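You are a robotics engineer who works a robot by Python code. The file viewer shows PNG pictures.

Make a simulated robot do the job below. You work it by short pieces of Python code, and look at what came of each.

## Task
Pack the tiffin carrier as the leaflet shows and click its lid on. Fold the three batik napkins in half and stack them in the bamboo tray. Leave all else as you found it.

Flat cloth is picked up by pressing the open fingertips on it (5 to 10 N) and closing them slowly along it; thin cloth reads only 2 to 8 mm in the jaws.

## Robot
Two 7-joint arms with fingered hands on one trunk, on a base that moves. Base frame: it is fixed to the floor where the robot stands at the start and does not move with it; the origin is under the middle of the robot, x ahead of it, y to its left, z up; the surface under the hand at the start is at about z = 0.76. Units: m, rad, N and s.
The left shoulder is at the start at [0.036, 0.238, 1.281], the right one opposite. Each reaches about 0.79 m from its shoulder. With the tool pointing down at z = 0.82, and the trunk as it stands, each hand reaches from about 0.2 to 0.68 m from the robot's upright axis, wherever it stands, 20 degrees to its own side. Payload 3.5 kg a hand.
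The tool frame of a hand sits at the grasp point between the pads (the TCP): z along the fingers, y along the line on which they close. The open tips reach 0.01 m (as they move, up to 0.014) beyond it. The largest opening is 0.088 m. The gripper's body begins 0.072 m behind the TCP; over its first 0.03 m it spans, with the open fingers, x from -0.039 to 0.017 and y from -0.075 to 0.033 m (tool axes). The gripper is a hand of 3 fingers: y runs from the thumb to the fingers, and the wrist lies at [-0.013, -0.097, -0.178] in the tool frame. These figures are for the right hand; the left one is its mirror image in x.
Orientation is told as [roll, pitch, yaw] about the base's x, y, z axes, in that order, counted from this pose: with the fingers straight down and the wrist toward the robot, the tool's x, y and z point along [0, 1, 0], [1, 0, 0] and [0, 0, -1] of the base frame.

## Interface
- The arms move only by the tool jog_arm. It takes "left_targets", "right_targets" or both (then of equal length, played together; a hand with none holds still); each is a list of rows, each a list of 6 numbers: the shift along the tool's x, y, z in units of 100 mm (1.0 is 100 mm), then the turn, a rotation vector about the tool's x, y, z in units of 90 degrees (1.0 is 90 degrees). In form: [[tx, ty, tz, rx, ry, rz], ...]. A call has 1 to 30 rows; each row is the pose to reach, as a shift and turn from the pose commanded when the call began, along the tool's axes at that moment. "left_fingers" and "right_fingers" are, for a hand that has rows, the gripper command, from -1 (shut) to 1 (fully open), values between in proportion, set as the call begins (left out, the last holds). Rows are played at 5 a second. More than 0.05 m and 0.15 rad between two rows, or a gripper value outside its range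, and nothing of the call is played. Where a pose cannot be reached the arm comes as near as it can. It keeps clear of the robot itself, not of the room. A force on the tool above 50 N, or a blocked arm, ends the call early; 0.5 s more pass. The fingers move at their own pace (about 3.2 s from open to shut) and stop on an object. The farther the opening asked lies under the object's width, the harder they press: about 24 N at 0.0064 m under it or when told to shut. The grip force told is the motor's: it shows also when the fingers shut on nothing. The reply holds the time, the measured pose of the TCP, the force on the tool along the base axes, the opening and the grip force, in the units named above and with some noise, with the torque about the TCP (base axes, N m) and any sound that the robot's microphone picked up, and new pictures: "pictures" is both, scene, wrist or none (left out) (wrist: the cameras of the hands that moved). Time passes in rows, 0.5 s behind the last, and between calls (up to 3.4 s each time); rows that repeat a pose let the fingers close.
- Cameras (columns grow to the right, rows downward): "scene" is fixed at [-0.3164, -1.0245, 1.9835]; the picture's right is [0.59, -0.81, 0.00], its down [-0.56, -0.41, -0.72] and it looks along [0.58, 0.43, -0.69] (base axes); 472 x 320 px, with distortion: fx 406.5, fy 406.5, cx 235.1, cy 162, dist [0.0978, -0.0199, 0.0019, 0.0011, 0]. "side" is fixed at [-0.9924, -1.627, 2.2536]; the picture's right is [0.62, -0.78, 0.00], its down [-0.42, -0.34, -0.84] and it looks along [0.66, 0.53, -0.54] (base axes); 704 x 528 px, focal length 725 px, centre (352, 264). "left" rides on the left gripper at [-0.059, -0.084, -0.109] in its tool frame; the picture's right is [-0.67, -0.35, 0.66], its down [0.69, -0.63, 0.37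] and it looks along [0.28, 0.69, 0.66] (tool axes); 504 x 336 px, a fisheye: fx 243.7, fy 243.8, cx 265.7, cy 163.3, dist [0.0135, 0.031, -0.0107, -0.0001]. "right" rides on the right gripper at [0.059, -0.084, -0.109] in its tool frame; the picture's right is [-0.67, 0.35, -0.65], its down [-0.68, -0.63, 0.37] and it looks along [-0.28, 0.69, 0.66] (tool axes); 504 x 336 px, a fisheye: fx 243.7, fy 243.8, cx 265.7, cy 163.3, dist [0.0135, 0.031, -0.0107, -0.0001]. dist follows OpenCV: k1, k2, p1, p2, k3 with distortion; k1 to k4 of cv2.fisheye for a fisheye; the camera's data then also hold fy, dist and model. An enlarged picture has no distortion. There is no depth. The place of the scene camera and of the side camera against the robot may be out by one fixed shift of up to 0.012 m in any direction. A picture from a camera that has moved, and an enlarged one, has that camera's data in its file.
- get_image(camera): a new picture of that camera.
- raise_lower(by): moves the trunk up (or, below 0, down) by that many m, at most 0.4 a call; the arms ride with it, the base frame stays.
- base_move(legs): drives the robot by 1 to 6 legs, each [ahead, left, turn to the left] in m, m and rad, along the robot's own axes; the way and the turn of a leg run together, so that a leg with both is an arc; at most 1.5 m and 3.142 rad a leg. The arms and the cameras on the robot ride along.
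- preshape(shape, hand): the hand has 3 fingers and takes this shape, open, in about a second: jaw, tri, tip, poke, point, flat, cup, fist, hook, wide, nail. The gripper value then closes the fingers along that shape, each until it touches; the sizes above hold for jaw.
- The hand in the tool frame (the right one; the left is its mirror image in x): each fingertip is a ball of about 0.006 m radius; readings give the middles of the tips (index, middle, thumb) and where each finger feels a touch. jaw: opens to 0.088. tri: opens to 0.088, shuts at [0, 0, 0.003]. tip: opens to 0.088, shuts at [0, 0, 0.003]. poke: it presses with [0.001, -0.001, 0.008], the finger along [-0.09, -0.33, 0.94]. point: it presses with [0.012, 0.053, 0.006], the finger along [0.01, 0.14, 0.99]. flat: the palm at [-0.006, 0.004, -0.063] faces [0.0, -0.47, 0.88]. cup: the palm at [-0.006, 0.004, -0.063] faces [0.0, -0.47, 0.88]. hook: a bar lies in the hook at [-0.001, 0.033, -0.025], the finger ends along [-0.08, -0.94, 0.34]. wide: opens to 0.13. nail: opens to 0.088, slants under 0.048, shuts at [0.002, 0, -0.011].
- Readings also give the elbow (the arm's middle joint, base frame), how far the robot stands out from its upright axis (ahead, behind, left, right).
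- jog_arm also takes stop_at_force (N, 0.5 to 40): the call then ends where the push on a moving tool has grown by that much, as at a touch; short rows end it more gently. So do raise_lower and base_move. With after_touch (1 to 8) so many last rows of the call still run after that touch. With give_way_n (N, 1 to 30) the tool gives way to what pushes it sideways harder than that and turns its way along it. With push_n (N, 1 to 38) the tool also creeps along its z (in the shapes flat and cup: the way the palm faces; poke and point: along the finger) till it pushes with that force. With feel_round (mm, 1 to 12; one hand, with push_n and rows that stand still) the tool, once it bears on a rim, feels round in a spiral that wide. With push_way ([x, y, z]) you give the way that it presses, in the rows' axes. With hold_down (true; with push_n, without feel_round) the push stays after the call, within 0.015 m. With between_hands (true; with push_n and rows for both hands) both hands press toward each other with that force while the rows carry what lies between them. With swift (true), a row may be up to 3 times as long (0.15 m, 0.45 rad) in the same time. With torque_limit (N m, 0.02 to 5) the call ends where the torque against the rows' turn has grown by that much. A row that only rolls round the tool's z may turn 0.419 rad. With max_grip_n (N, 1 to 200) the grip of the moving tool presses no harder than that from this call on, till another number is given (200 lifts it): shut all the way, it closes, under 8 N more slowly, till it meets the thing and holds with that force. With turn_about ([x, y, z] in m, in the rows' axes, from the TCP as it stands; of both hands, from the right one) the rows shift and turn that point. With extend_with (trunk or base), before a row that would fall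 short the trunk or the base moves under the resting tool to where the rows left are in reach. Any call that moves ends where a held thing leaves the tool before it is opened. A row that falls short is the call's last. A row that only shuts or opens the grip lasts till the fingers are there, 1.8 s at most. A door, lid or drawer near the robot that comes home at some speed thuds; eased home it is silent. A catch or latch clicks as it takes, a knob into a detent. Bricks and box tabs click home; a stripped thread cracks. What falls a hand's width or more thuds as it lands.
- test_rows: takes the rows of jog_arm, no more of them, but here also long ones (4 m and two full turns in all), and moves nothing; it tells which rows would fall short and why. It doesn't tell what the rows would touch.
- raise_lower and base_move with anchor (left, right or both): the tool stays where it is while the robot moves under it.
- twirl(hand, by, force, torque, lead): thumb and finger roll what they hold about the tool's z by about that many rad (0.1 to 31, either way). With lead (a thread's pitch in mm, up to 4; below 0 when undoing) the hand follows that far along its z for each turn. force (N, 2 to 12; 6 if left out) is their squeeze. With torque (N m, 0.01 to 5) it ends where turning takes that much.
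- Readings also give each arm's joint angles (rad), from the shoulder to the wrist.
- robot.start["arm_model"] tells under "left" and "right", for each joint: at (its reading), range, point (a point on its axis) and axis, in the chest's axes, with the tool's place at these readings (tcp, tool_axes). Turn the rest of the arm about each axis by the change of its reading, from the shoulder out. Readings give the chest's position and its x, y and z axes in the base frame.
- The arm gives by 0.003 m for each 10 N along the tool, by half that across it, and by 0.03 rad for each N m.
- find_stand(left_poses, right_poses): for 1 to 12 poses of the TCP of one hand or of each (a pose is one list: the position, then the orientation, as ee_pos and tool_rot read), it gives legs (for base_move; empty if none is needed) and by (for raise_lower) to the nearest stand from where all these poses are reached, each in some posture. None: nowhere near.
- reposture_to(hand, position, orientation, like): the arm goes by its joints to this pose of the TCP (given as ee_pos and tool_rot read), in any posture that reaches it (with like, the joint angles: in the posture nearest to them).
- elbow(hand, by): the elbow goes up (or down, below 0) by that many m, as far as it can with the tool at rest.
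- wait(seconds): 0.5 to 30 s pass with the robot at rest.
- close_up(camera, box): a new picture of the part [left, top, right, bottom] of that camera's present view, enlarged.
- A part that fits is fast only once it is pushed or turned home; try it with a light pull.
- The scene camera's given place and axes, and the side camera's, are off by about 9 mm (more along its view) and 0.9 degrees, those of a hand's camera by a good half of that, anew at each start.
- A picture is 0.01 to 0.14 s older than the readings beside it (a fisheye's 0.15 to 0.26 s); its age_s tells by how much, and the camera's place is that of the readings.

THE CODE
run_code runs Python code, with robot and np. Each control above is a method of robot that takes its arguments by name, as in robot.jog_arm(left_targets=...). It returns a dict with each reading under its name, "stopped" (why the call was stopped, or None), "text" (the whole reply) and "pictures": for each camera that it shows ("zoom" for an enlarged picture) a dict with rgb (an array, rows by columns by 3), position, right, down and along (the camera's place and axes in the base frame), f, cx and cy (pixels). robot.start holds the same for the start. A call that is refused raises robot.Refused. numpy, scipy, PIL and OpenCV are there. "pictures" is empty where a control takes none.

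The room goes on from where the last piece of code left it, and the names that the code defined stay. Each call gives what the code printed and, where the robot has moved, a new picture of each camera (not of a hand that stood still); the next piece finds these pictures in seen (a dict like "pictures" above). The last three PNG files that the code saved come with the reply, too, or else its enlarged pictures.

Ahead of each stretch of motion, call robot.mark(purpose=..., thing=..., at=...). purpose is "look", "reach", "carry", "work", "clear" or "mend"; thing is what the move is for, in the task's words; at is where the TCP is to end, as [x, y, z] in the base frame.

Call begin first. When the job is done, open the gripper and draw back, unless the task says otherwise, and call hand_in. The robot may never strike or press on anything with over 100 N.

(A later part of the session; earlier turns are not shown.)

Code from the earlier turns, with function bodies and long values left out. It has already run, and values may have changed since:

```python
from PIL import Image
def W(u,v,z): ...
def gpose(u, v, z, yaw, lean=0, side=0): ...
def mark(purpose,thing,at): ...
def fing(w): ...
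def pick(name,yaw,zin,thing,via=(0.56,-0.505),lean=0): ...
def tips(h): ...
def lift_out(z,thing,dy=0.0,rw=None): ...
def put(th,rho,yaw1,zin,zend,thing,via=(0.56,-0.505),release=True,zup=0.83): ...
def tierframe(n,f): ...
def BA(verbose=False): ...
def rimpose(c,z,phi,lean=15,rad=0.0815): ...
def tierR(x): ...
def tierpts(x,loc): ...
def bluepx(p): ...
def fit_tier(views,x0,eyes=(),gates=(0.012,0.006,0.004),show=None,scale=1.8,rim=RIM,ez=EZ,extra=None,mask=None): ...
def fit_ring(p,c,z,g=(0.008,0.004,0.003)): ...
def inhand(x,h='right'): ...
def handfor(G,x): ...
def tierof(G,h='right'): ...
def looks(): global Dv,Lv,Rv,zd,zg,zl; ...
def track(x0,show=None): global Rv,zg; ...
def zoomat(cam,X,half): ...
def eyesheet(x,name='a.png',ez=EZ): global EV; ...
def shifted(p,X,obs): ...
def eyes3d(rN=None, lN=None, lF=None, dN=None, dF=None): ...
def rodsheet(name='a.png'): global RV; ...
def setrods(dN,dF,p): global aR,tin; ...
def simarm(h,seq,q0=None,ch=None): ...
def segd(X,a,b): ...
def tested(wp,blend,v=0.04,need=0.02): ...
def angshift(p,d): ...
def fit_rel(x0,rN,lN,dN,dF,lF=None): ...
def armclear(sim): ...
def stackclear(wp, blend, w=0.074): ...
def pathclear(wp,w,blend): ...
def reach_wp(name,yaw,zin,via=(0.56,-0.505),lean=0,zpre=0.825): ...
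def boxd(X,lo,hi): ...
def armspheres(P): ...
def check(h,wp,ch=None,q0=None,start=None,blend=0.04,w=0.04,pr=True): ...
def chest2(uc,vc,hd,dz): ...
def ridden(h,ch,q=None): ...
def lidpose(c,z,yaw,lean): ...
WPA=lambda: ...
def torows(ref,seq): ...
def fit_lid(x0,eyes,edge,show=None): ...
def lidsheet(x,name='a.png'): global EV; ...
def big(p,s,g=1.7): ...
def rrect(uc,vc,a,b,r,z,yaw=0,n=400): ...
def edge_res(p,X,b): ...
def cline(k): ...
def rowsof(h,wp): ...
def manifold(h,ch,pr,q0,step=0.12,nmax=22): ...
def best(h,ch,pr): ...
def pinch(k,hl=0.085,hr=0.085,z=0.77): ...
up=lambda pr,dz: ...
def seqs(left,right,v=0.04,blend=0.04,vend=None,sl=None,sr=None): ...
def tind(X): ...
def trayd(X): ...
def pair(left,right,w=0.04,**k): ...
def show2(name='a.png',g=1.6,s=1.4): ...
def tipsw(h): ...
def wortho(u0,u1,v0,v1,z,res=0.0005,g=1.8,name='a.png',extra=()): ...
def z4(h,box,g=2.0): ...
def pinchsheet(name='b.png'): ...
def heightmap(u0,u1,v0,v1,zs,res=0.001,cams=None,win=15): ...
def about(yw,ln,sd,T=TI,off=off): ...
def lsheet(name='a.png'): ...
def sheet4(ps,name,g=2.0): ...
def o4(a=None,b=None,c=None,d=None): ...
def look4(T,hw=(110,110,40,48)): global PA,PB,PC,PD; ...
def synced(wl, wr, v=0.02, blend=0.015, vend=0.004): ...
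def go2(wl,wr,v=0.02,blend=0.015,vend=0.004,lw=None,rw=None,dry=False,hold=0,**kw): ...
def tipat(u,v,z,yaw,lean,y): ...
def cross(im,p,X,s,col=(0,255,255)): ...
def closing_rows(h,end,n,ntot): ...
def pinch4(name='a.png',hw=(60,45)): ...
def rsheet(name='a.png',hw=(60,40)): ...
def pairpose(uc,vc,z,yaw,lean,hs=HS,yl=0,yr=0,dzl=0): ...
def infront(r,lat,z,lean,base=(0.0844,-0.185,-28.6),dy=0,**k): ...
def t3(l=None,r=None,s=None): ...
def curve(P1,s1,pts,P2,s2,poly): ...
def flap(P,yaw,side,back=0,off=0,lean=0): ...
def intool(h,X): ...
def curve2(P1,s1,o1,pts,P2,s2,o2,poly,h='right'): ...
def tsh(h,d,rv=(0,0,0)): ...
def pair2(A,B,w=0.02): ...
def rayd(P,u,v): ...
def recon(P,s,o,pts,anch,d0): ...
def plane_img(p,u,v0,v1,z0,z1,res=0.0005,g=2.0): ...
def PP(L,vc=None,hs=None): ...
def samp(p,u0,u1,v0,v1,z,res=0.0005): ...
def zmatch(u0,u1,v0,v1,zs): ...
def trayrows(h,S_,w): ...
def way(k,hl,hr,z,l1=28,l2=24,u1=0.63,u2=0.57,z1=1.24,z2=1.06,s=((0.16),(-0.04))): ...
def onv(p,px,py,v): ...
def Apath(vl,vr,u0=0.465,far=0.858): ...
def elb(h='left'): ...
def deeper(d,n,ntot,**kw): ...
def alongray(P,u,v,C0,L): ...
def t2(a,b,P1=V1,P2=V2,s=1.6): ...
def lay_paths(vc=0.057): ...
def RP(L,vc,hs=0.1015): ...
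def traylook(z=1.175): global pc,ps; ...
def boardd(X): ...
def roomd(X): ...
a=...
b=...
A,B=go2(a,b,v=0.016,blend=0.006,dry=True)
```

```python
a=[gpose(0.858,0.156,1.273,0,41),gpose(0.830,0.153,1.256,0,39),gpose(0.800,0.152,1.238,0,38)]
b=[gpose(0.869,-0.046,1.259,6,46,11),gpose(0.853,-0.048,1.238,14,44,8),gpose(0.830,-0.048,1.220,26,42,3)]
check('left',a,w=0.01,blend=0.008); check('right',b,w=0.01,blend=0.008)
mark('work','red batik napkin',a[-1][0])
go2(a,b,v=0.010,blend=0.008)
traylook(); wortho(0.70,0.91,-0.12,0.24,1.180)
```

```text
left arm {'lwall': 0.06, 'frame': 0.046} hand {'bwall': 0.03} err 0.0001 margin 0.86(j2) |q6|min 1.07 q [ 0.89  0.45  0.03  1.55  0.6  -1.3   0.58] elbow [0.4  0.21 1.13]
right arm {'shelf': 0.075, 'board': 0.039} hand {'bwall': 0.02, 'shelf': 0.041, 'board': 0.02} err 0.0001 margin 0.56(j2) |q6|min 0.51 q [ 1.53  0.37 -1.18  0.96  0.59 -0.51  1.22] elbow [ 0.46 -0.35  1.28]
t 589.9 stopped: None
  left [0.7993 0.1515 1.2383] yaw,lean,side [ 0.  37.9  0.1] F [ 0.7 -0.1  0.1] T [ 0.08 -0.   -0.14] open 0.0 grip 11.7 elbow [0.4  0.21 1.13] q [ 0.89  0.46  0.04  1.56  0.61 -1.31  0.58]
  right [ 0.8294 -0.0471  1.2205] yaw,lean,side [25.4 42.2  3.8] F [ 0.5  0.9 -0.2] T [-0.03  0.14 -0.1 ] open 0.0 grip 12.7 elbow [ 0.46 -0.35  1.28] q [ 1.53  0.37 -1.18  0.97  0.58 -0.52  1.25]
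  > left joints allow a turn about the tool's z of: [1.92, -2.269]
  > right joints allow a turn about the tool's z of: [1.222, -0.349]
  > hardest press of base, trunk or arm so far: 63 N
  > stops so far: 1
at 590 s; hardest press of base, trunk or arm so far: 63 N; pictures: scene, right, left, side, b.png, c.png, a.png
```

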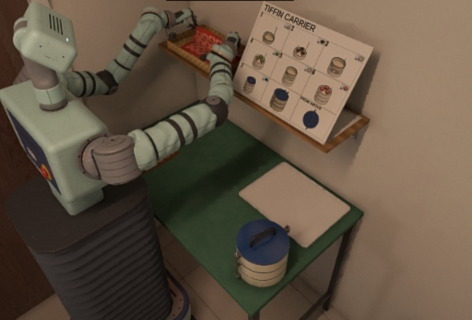

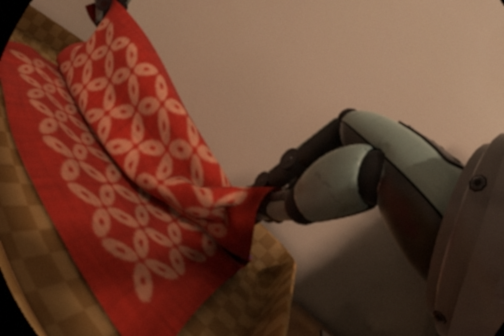

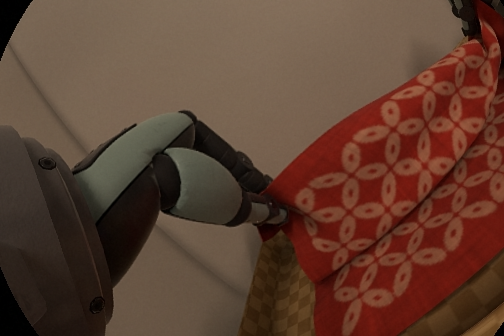

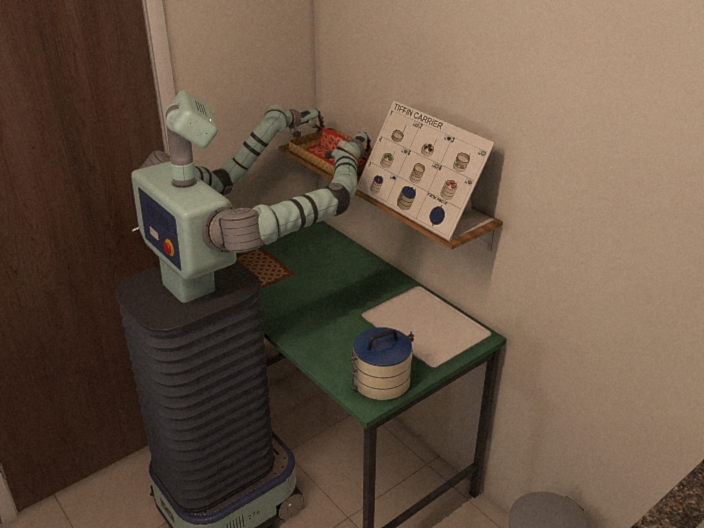

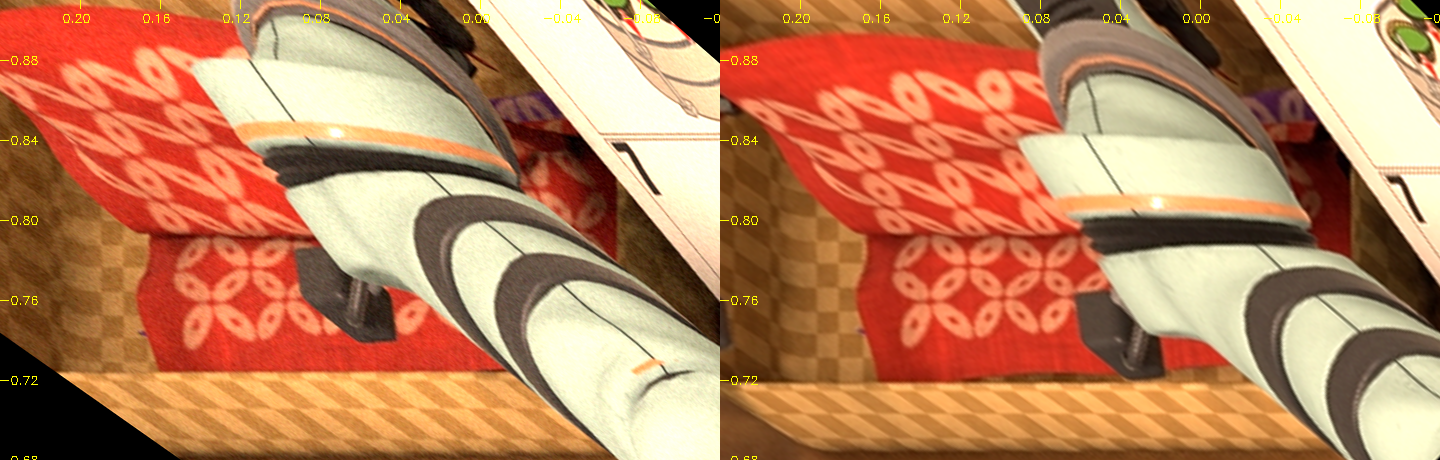

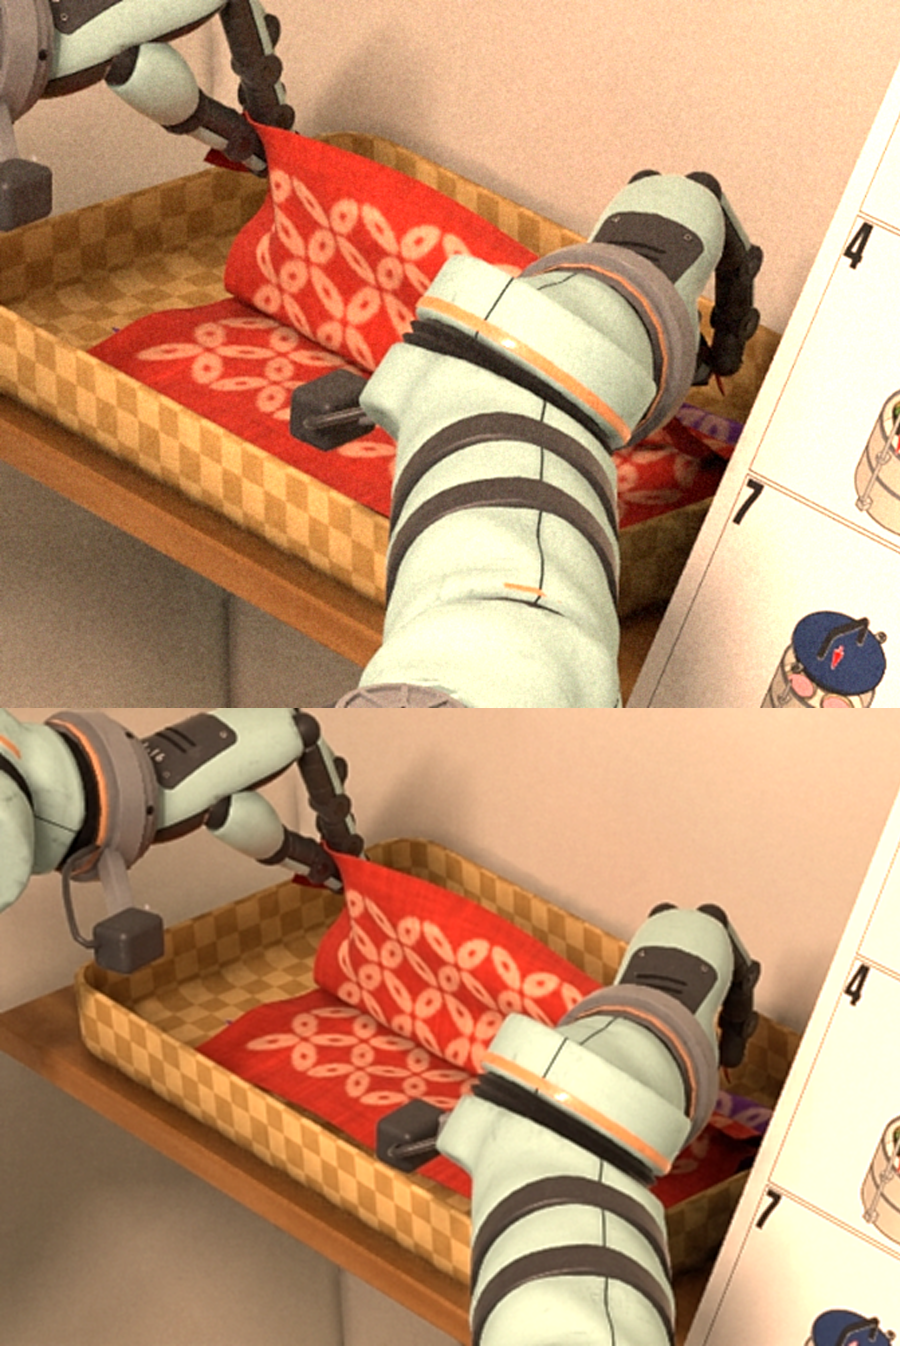

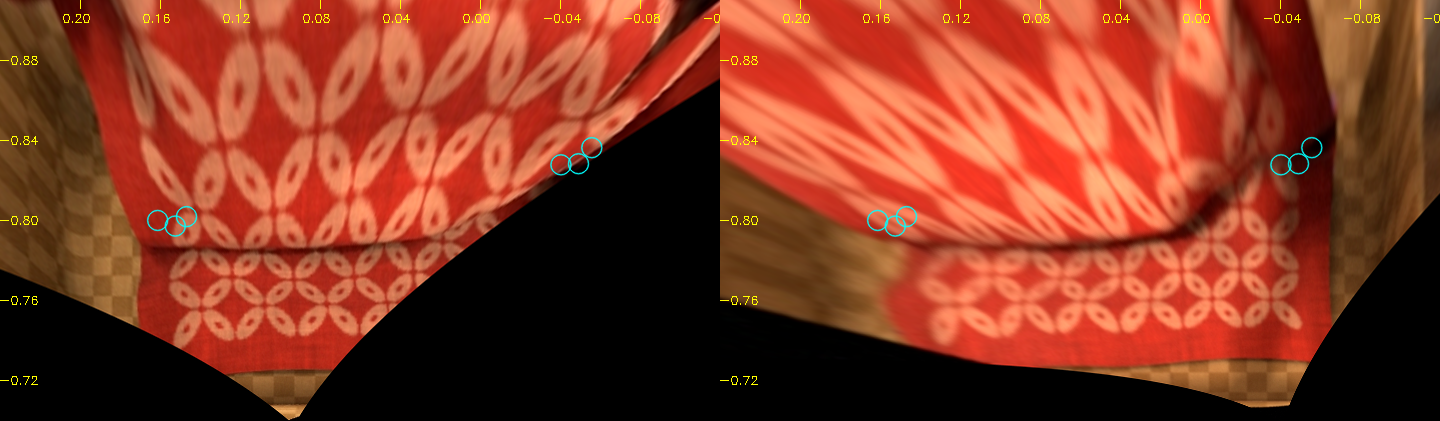

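```python
look4(W(0.80,0.06,1.21),(90,90,32,32))
```

```text
at 590 s; hardest press of base, trunk or arm so far: 63 N; pictures: a.png, b.png
```

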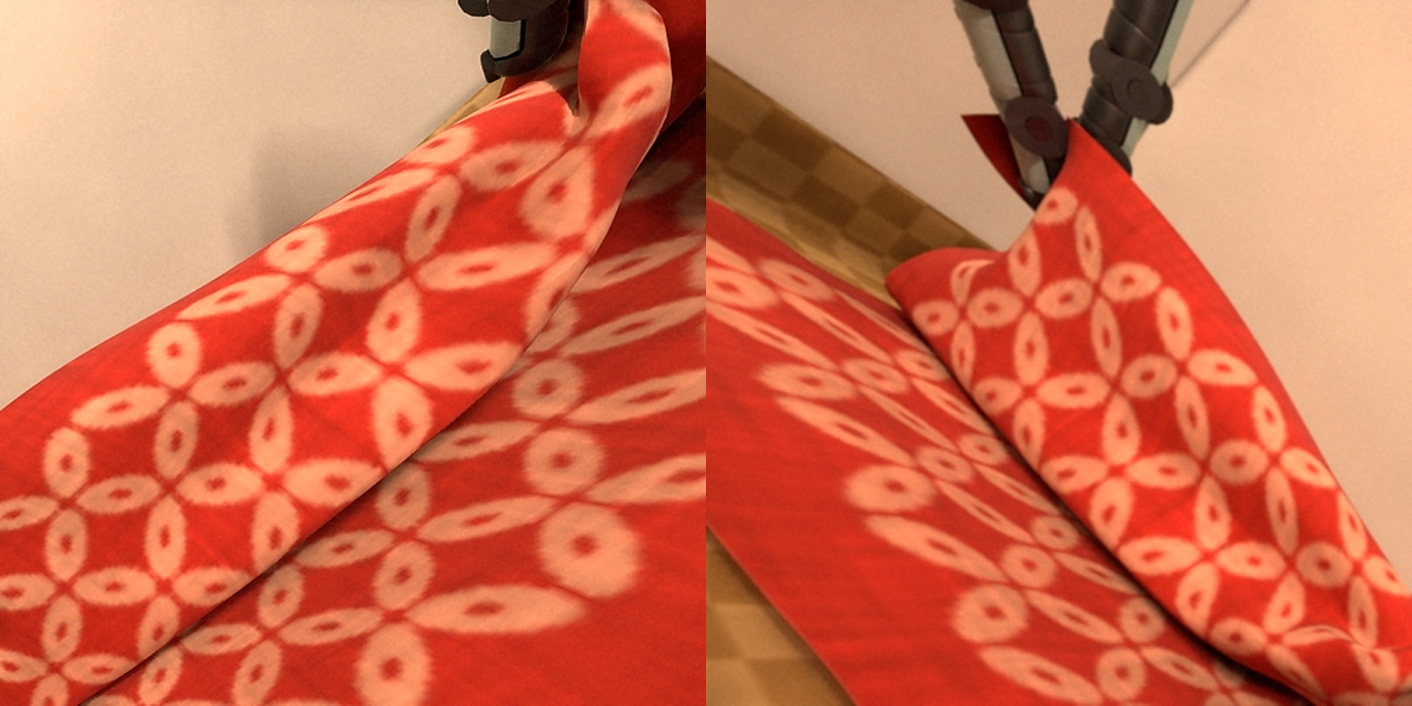

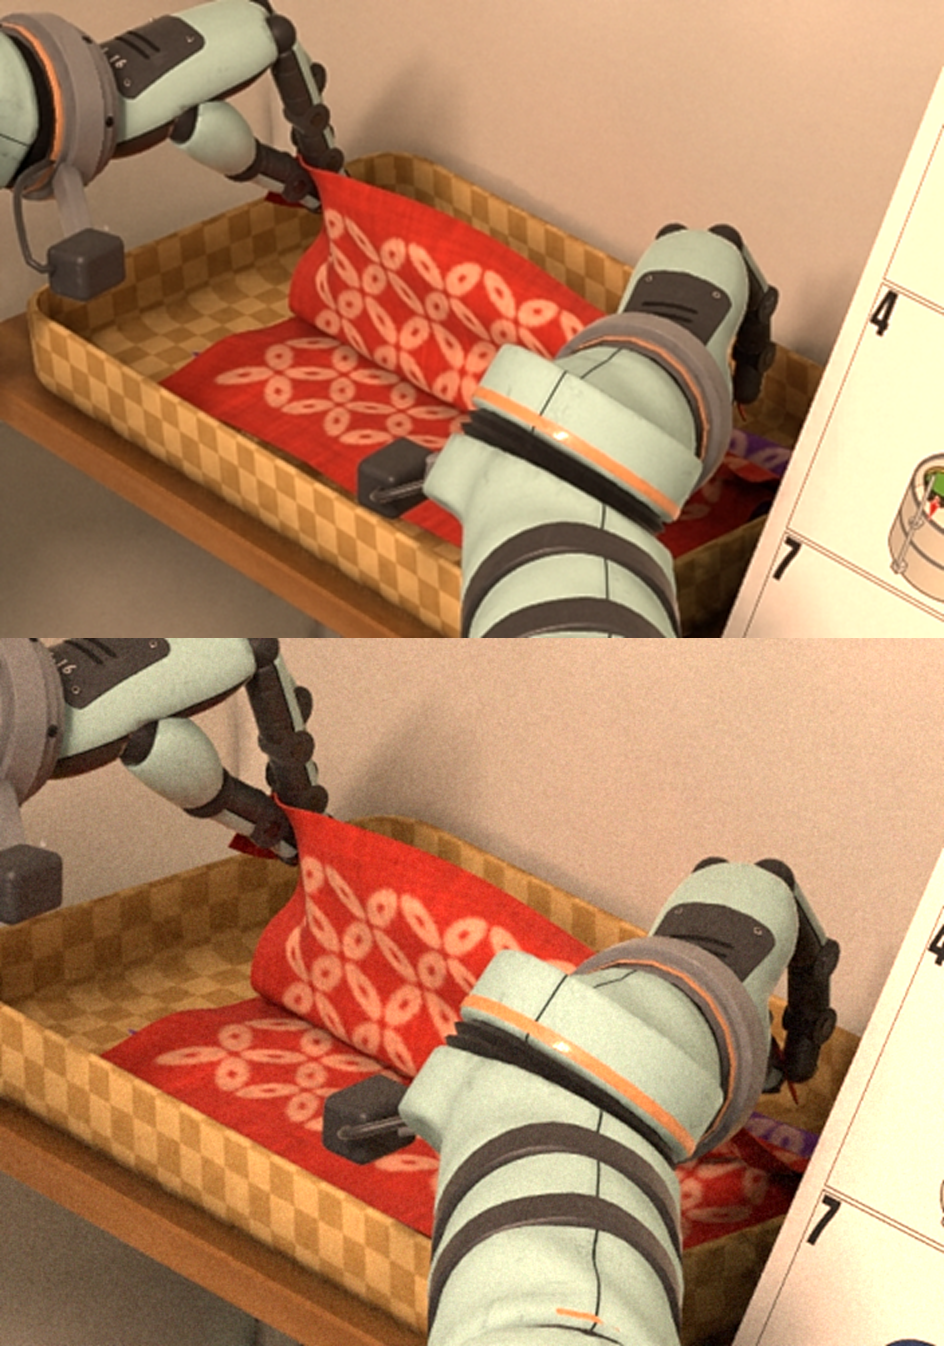

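```python
a=[gpose(0.790,0.151,1.231,0,36),gpose(0.770,0.149,1.217,0,31),gpose(0.754,0.147,1.203,0,26)]
b=[gpose(0.818,-0.048,1.216,24,38,3),gpose(0.790,-0.048,1.212,18,30,2),gpose(0.762,-0.050,1.210,12,22,0)]
check('left',a,w=0.01,blend=0.008); check('right',b,w=0.03,blend=0.008)
A,B=go2(a,b,v=0.014,blend=0.008,dry=True)
print(trayrows('left',A,0.01),trayrows('right',B,0.03))
```

```text
left arm {'lwall': 0.061, 'frame': 0.045} hand {'shelf': 0.026} err 0.0001 margin 0.82(j2) |q6|min 1.34 q [ 0.85  0.42  0.07  1.68  0.76 -1.66  0.7 ] elbow [0.39 0.21 1.11]
right arm {'shelf': 0.078, 'board': 0.044} hand {'shelf': 0.03, 'board': 0.023} err 0.0001 margin 0.77(j2) |q6|min 0.54 q [ 1.64  0.37 -1.2   1.16  1.06 -1.26  1.46] elbow [ 0.46 -0.34  1.31]
12 rows; span 0.197 0.202
every row is in reach
[0.061 0.057 0.052 0.048 0.044 0.039 0.035 0.032 0.027 0.024 0.022 0.021] [0.033 0.033 0.033 0.035 0.036 0.037 0.037 0.038 0.035 0.032 0.029 0.028]
at 590 s; hardest press of base, trunk or arm so far: 63 N; pictures: scene, side
```

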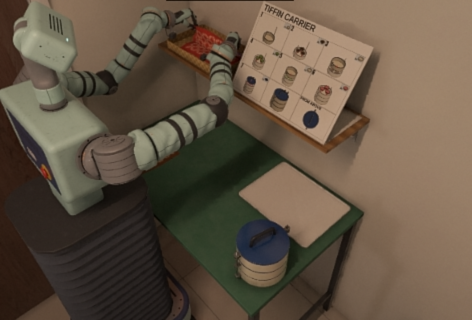

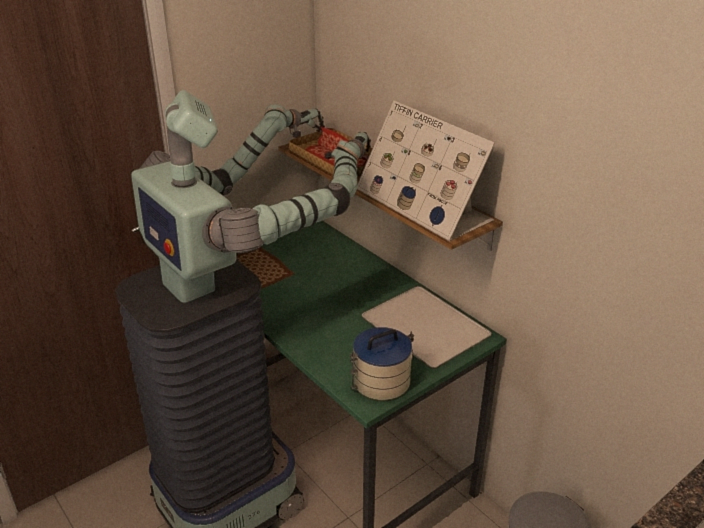

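```python
mark('work','red batik napkin',b[0][0])
go2(a[:1],[gpose(0.815,-0.048,1.216,24,38,3)],v=0.008,blend=0.004,rw=0.024,hold=2)
traylook()
PA=zoomat('left',[W(0.81,0.0,1.21)],90); PB=zoomat('right',[W(0.81,-0.01,1.2)],130)
Image.fromarray(np.hstack([big(PA,1.4,2.2),big(PB,1.4,2.2)])).save('a.png')
```

```text
t 591.5 stopped: None
  left [0.7902 0.151  1.2312] yaw,lean,side [-0.1 36.   0.2] F [0.3 0.7 1.1] T [-0.03  0.01 -0.07] open 0.0 grip 11.6 elbow [0.4  0.21 1.13] q [ 0.87  0.45  0.04  1.59  0.64 -1.37  0.6 ]
  right [ 0.8149 -0.0478  1.2155] yaw,lean,side [24.1 37.8  2.6] F [ 1.6  0.8 -0.8] T [-0.11  0.07 -0.06] open 0.0246 grip 0.1 elbow [ 0.46 -0.36  1.29] q [ 1.55  0.39 -1.2   1.05  0.7  -0.67  1.26]
  > left_mean force: [0.41, 0.5, 1.08]
  > right_mean force: [1.85, 0.41, -0.86]
  > left joints allow a turn about the tool's z of: [1.92, -2.269]
  > right joints allow a turn about the tool's z of: [1.222, -0.349]
  > hardest press of base, trunk or arm so far: 63 N
  > stops so far: 1
at 592 s; hardest press of base, trunk or arm so far: 63 N; pictures: scene, right, left, side, b.png, c.png, a.png
```

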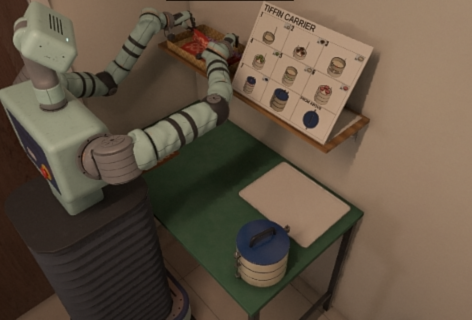

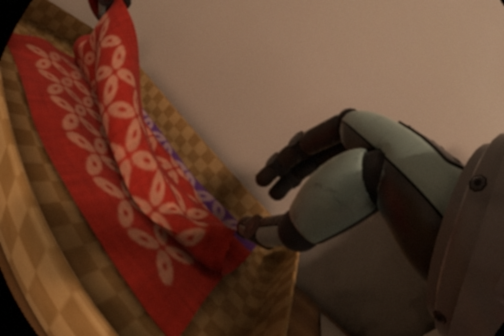

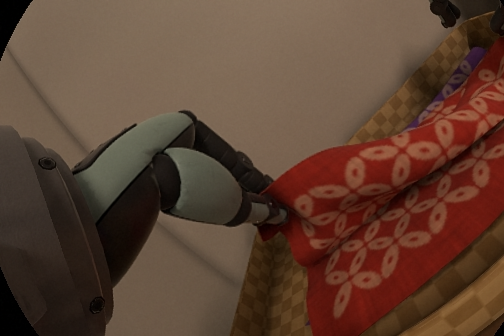

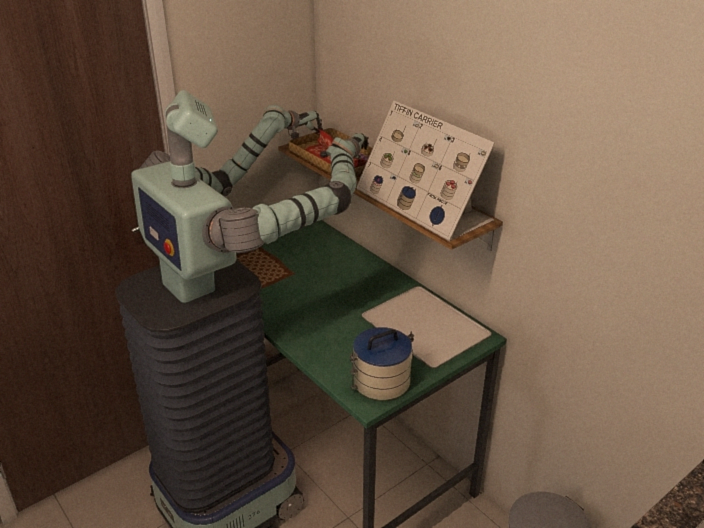

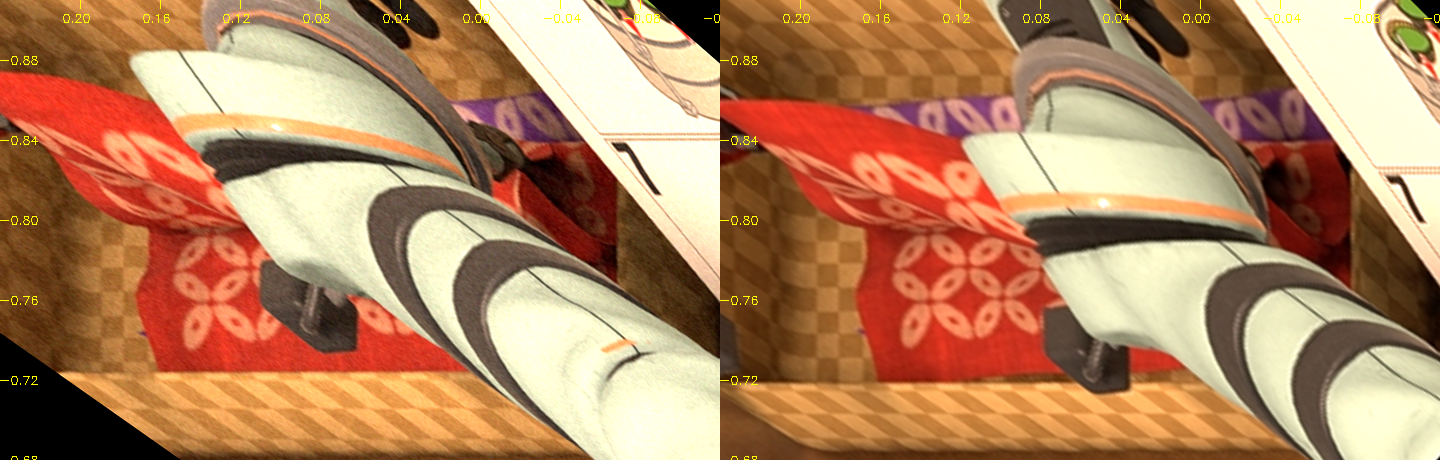

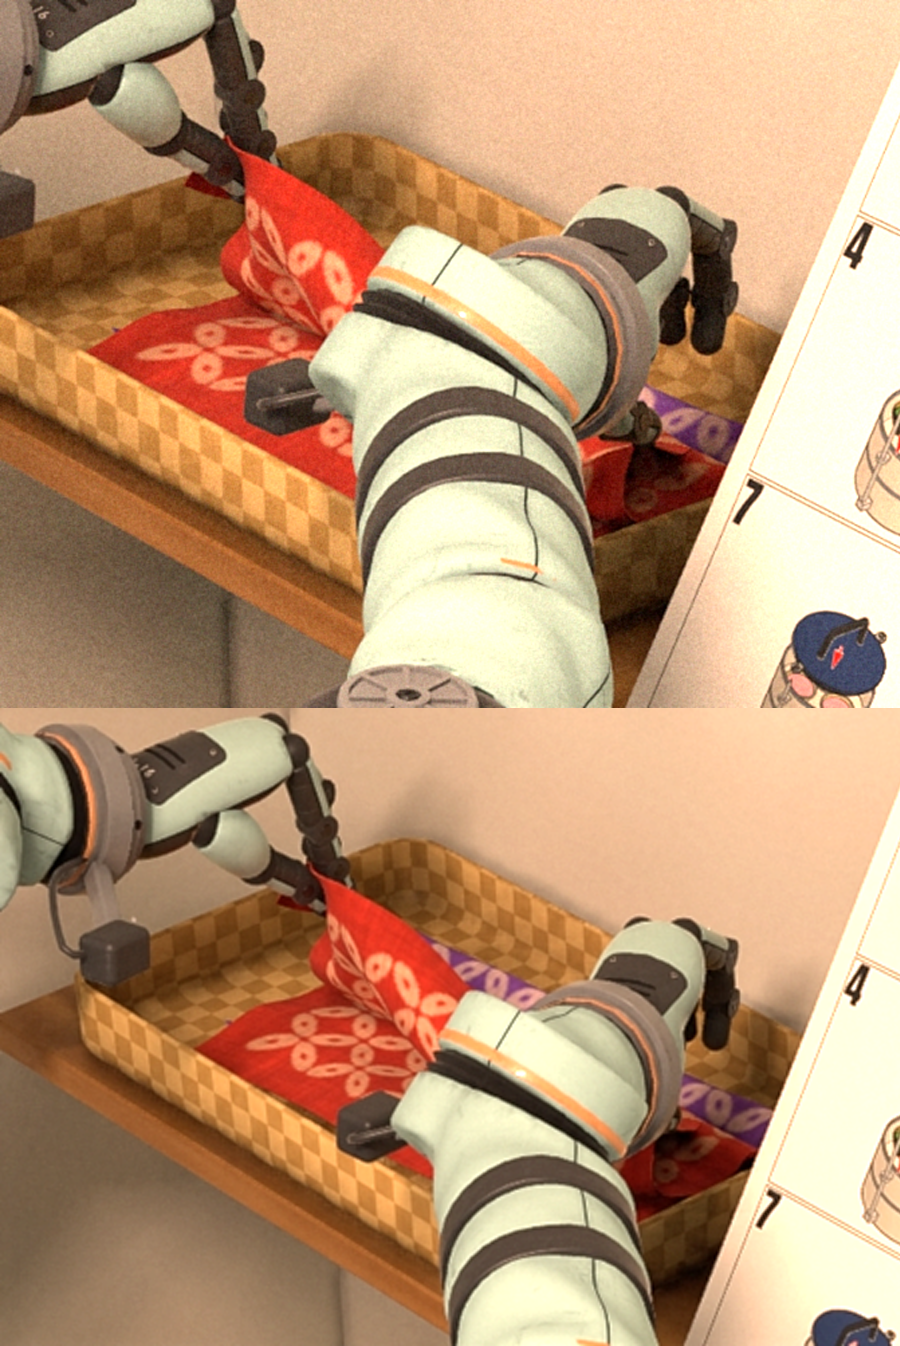

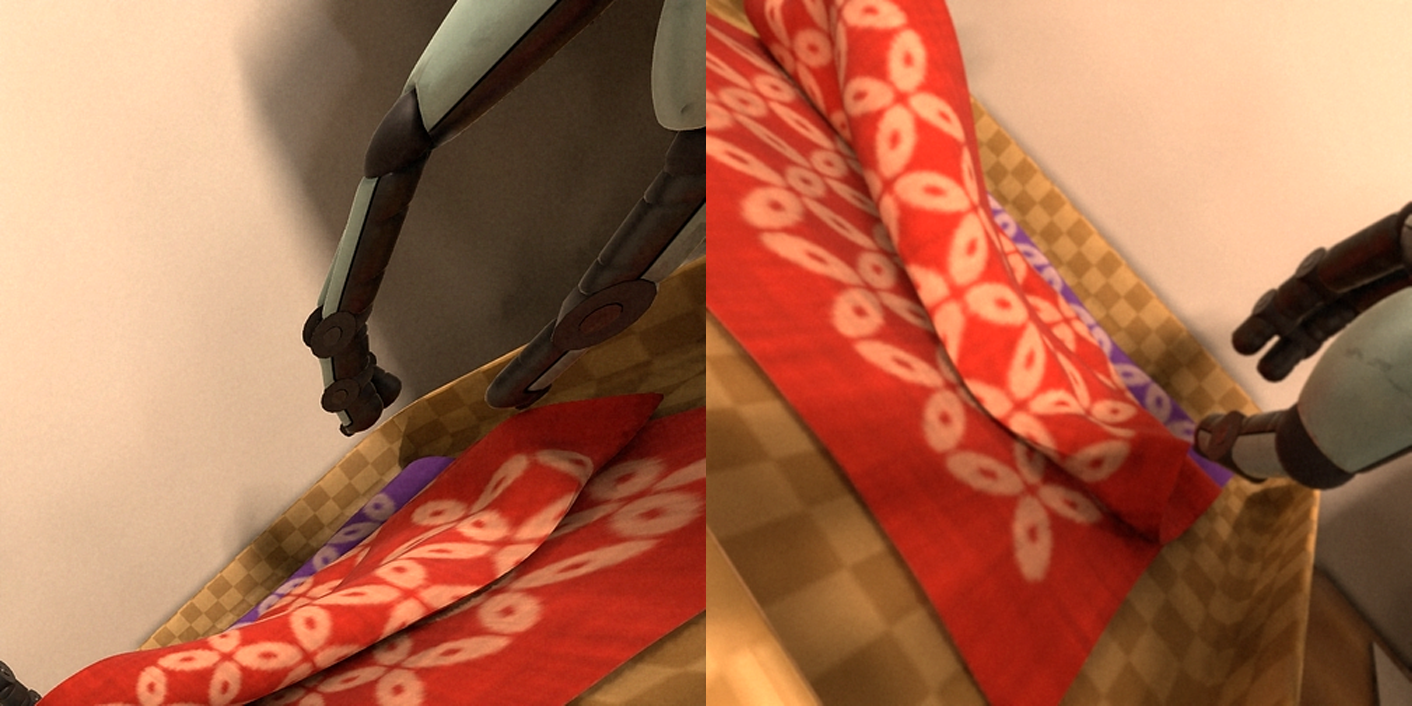

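```python
a=[gpose(0.770,0.149,1.220,0,31),gpose(0.752,0.148,1.204,0,26)]
b=[gpose(0.822,-0.040,1.240,22,34,2),gpose(0.835,-0.015,1.256,20,30,0)]
check('left',a,w=0.01,blend=0.008); check('right',b,w=0.03,blend=0.008)
A,B=go2(a,b,v=0.012,blend=0.008,dry=True); pair2(A,B)
mark('work','red batik napkin',a[-1][0])
go2(a,b,v=0.012,blend=0.008)
traylook()
PA=zoomat('left',[W(0.80,0.02,1.19)],110); PB=zoomat('right',[W(0.80,0.02,1.19)],110)
Image.fromarray(np.hstack([big(PA,1.4,2.2),big(PB,1.4,2.2)])).save('a.png')
```

```text
left arm {'lwall': 0.061, 'frame': 0.045} hand {'shelf': 0.027} err 0.0001 margin 0.82(j2) |q6|min 1.40 q [ 0.84  0.42  0.07  1.68  0.77 -1.67  0.7 ] elbow [0.39 0.21 1.11]
right arm {'board': 0.061} hand {'bwall': 0.044, 'shelf': 0.038, 'board': 0.039} err 0.0002 margin 0.41(j4) |q6|min 0.67 q [ 1.79  0.09 -1.21  0.45  1.19 -0.72  0.83] elbow [ 0.44 -0.25  1.33]
7 rows; span 0.19 0.199
every row is in reach
hand gap [0.108 0.102 0.096 0.09  0.087 0.086 0.085]
t 594.0 stopped: None
  left [0.7517 0.1483 1.204 ] yaw,lean,side [ 0.2 26.1 -0.1] F [ 1.8 -0.5  1.5] T [0.1  0.21 0.03] open 0.0 grip 11.3 elbow [0.39 0.21 1.11] q [ 0.84  0.43  0.08  1.7   0.78 -1.68  0.7 ]
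  right [ 0.8352 -0.0156  1.256 ] yaw,lean,side [20.  30.   0.2] F [2.1 0.8 0.3] T [-0.25  0.2  -0.09] open 0.0246 grip 0.1 elbow [ 0.44 -0.25  1.33] q [ 1.78  0.1  -1.19  0.46  1.17 -0.73  0.84]
  > left joints allow a turn about the tool's z of: [2.094, -2.269]
  > right joints allow a turn about the tool's z of: [0.175, -0.175]
  > hardest press of base, trunk or arm so far: 63 N
  > stops so far: 1
at 594 s; hardest press of base, trunk or arm so far: 63 N; pictures: scene, right, left, side, b.png, c.png, a.png
```

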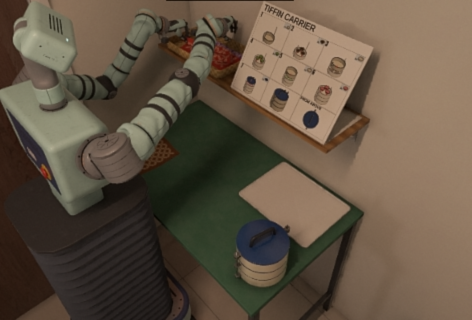

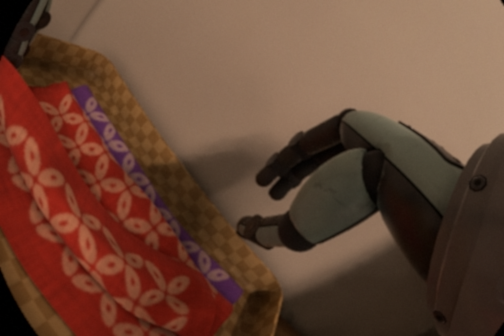

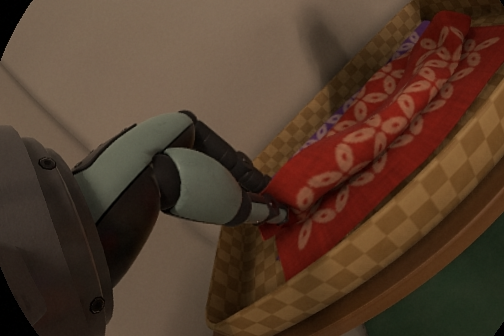

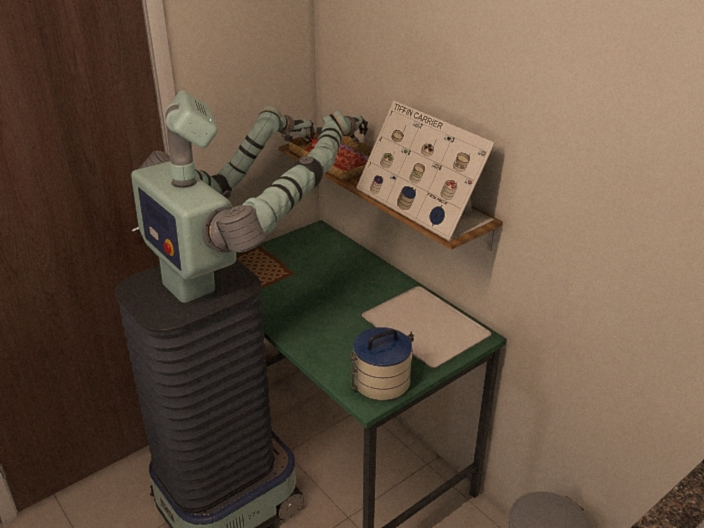

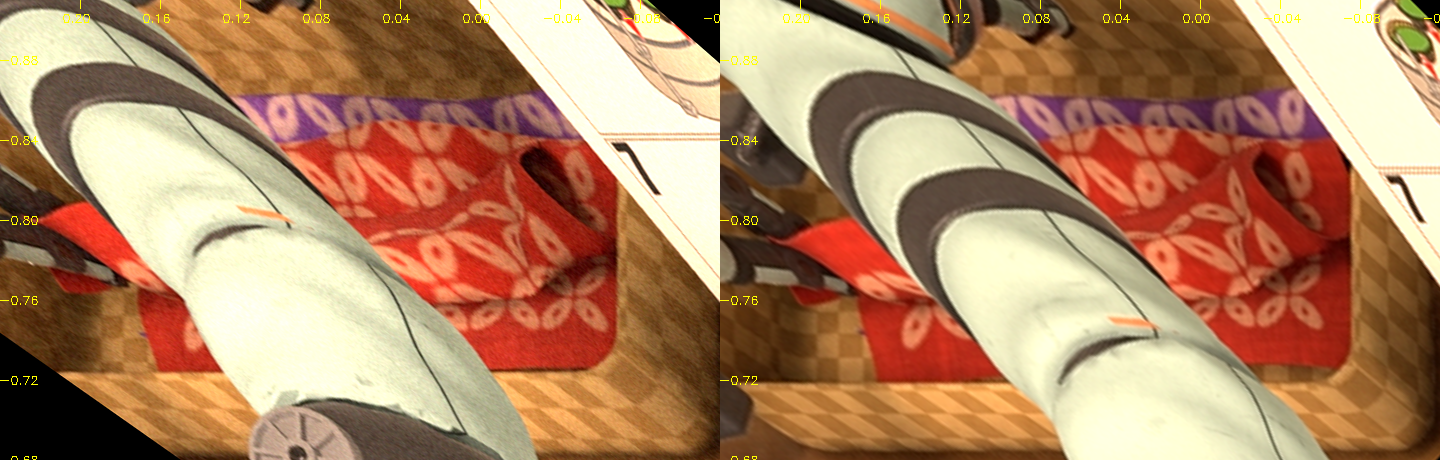

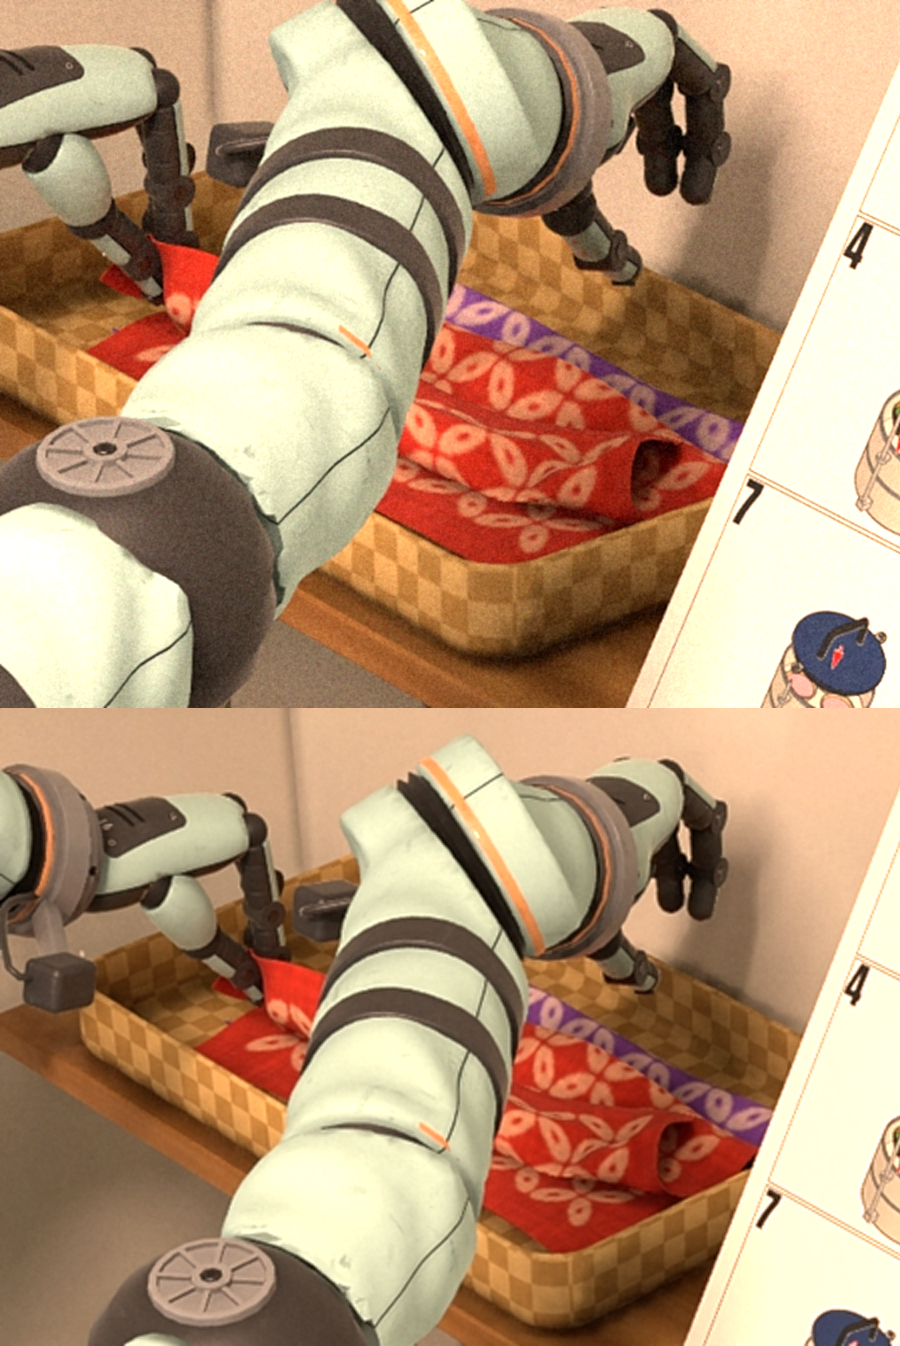

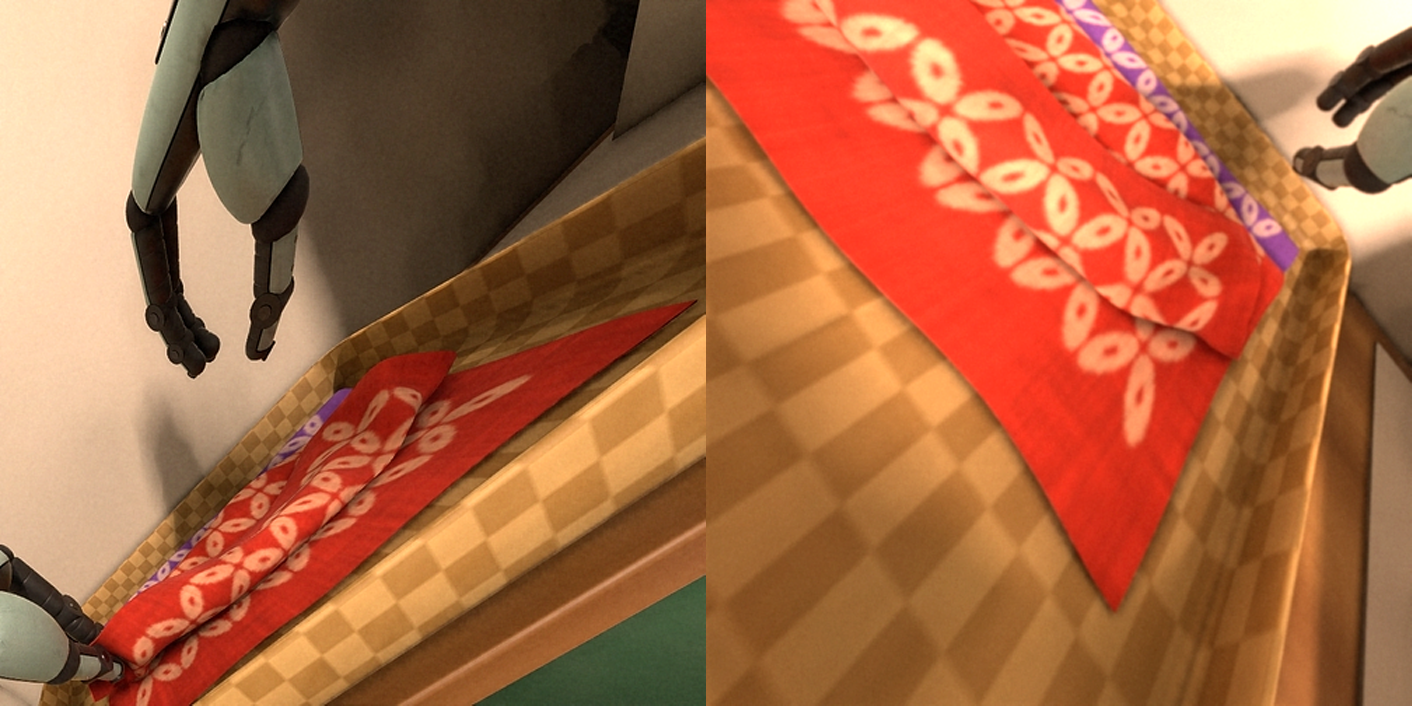

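```python
look4(W(0.805,-0.005,1.187),(45,70,16,16))
```

```text
at 594 s; hardest press of base, trunk or arm so far: 63 N; pictures: a.png, b.png
```

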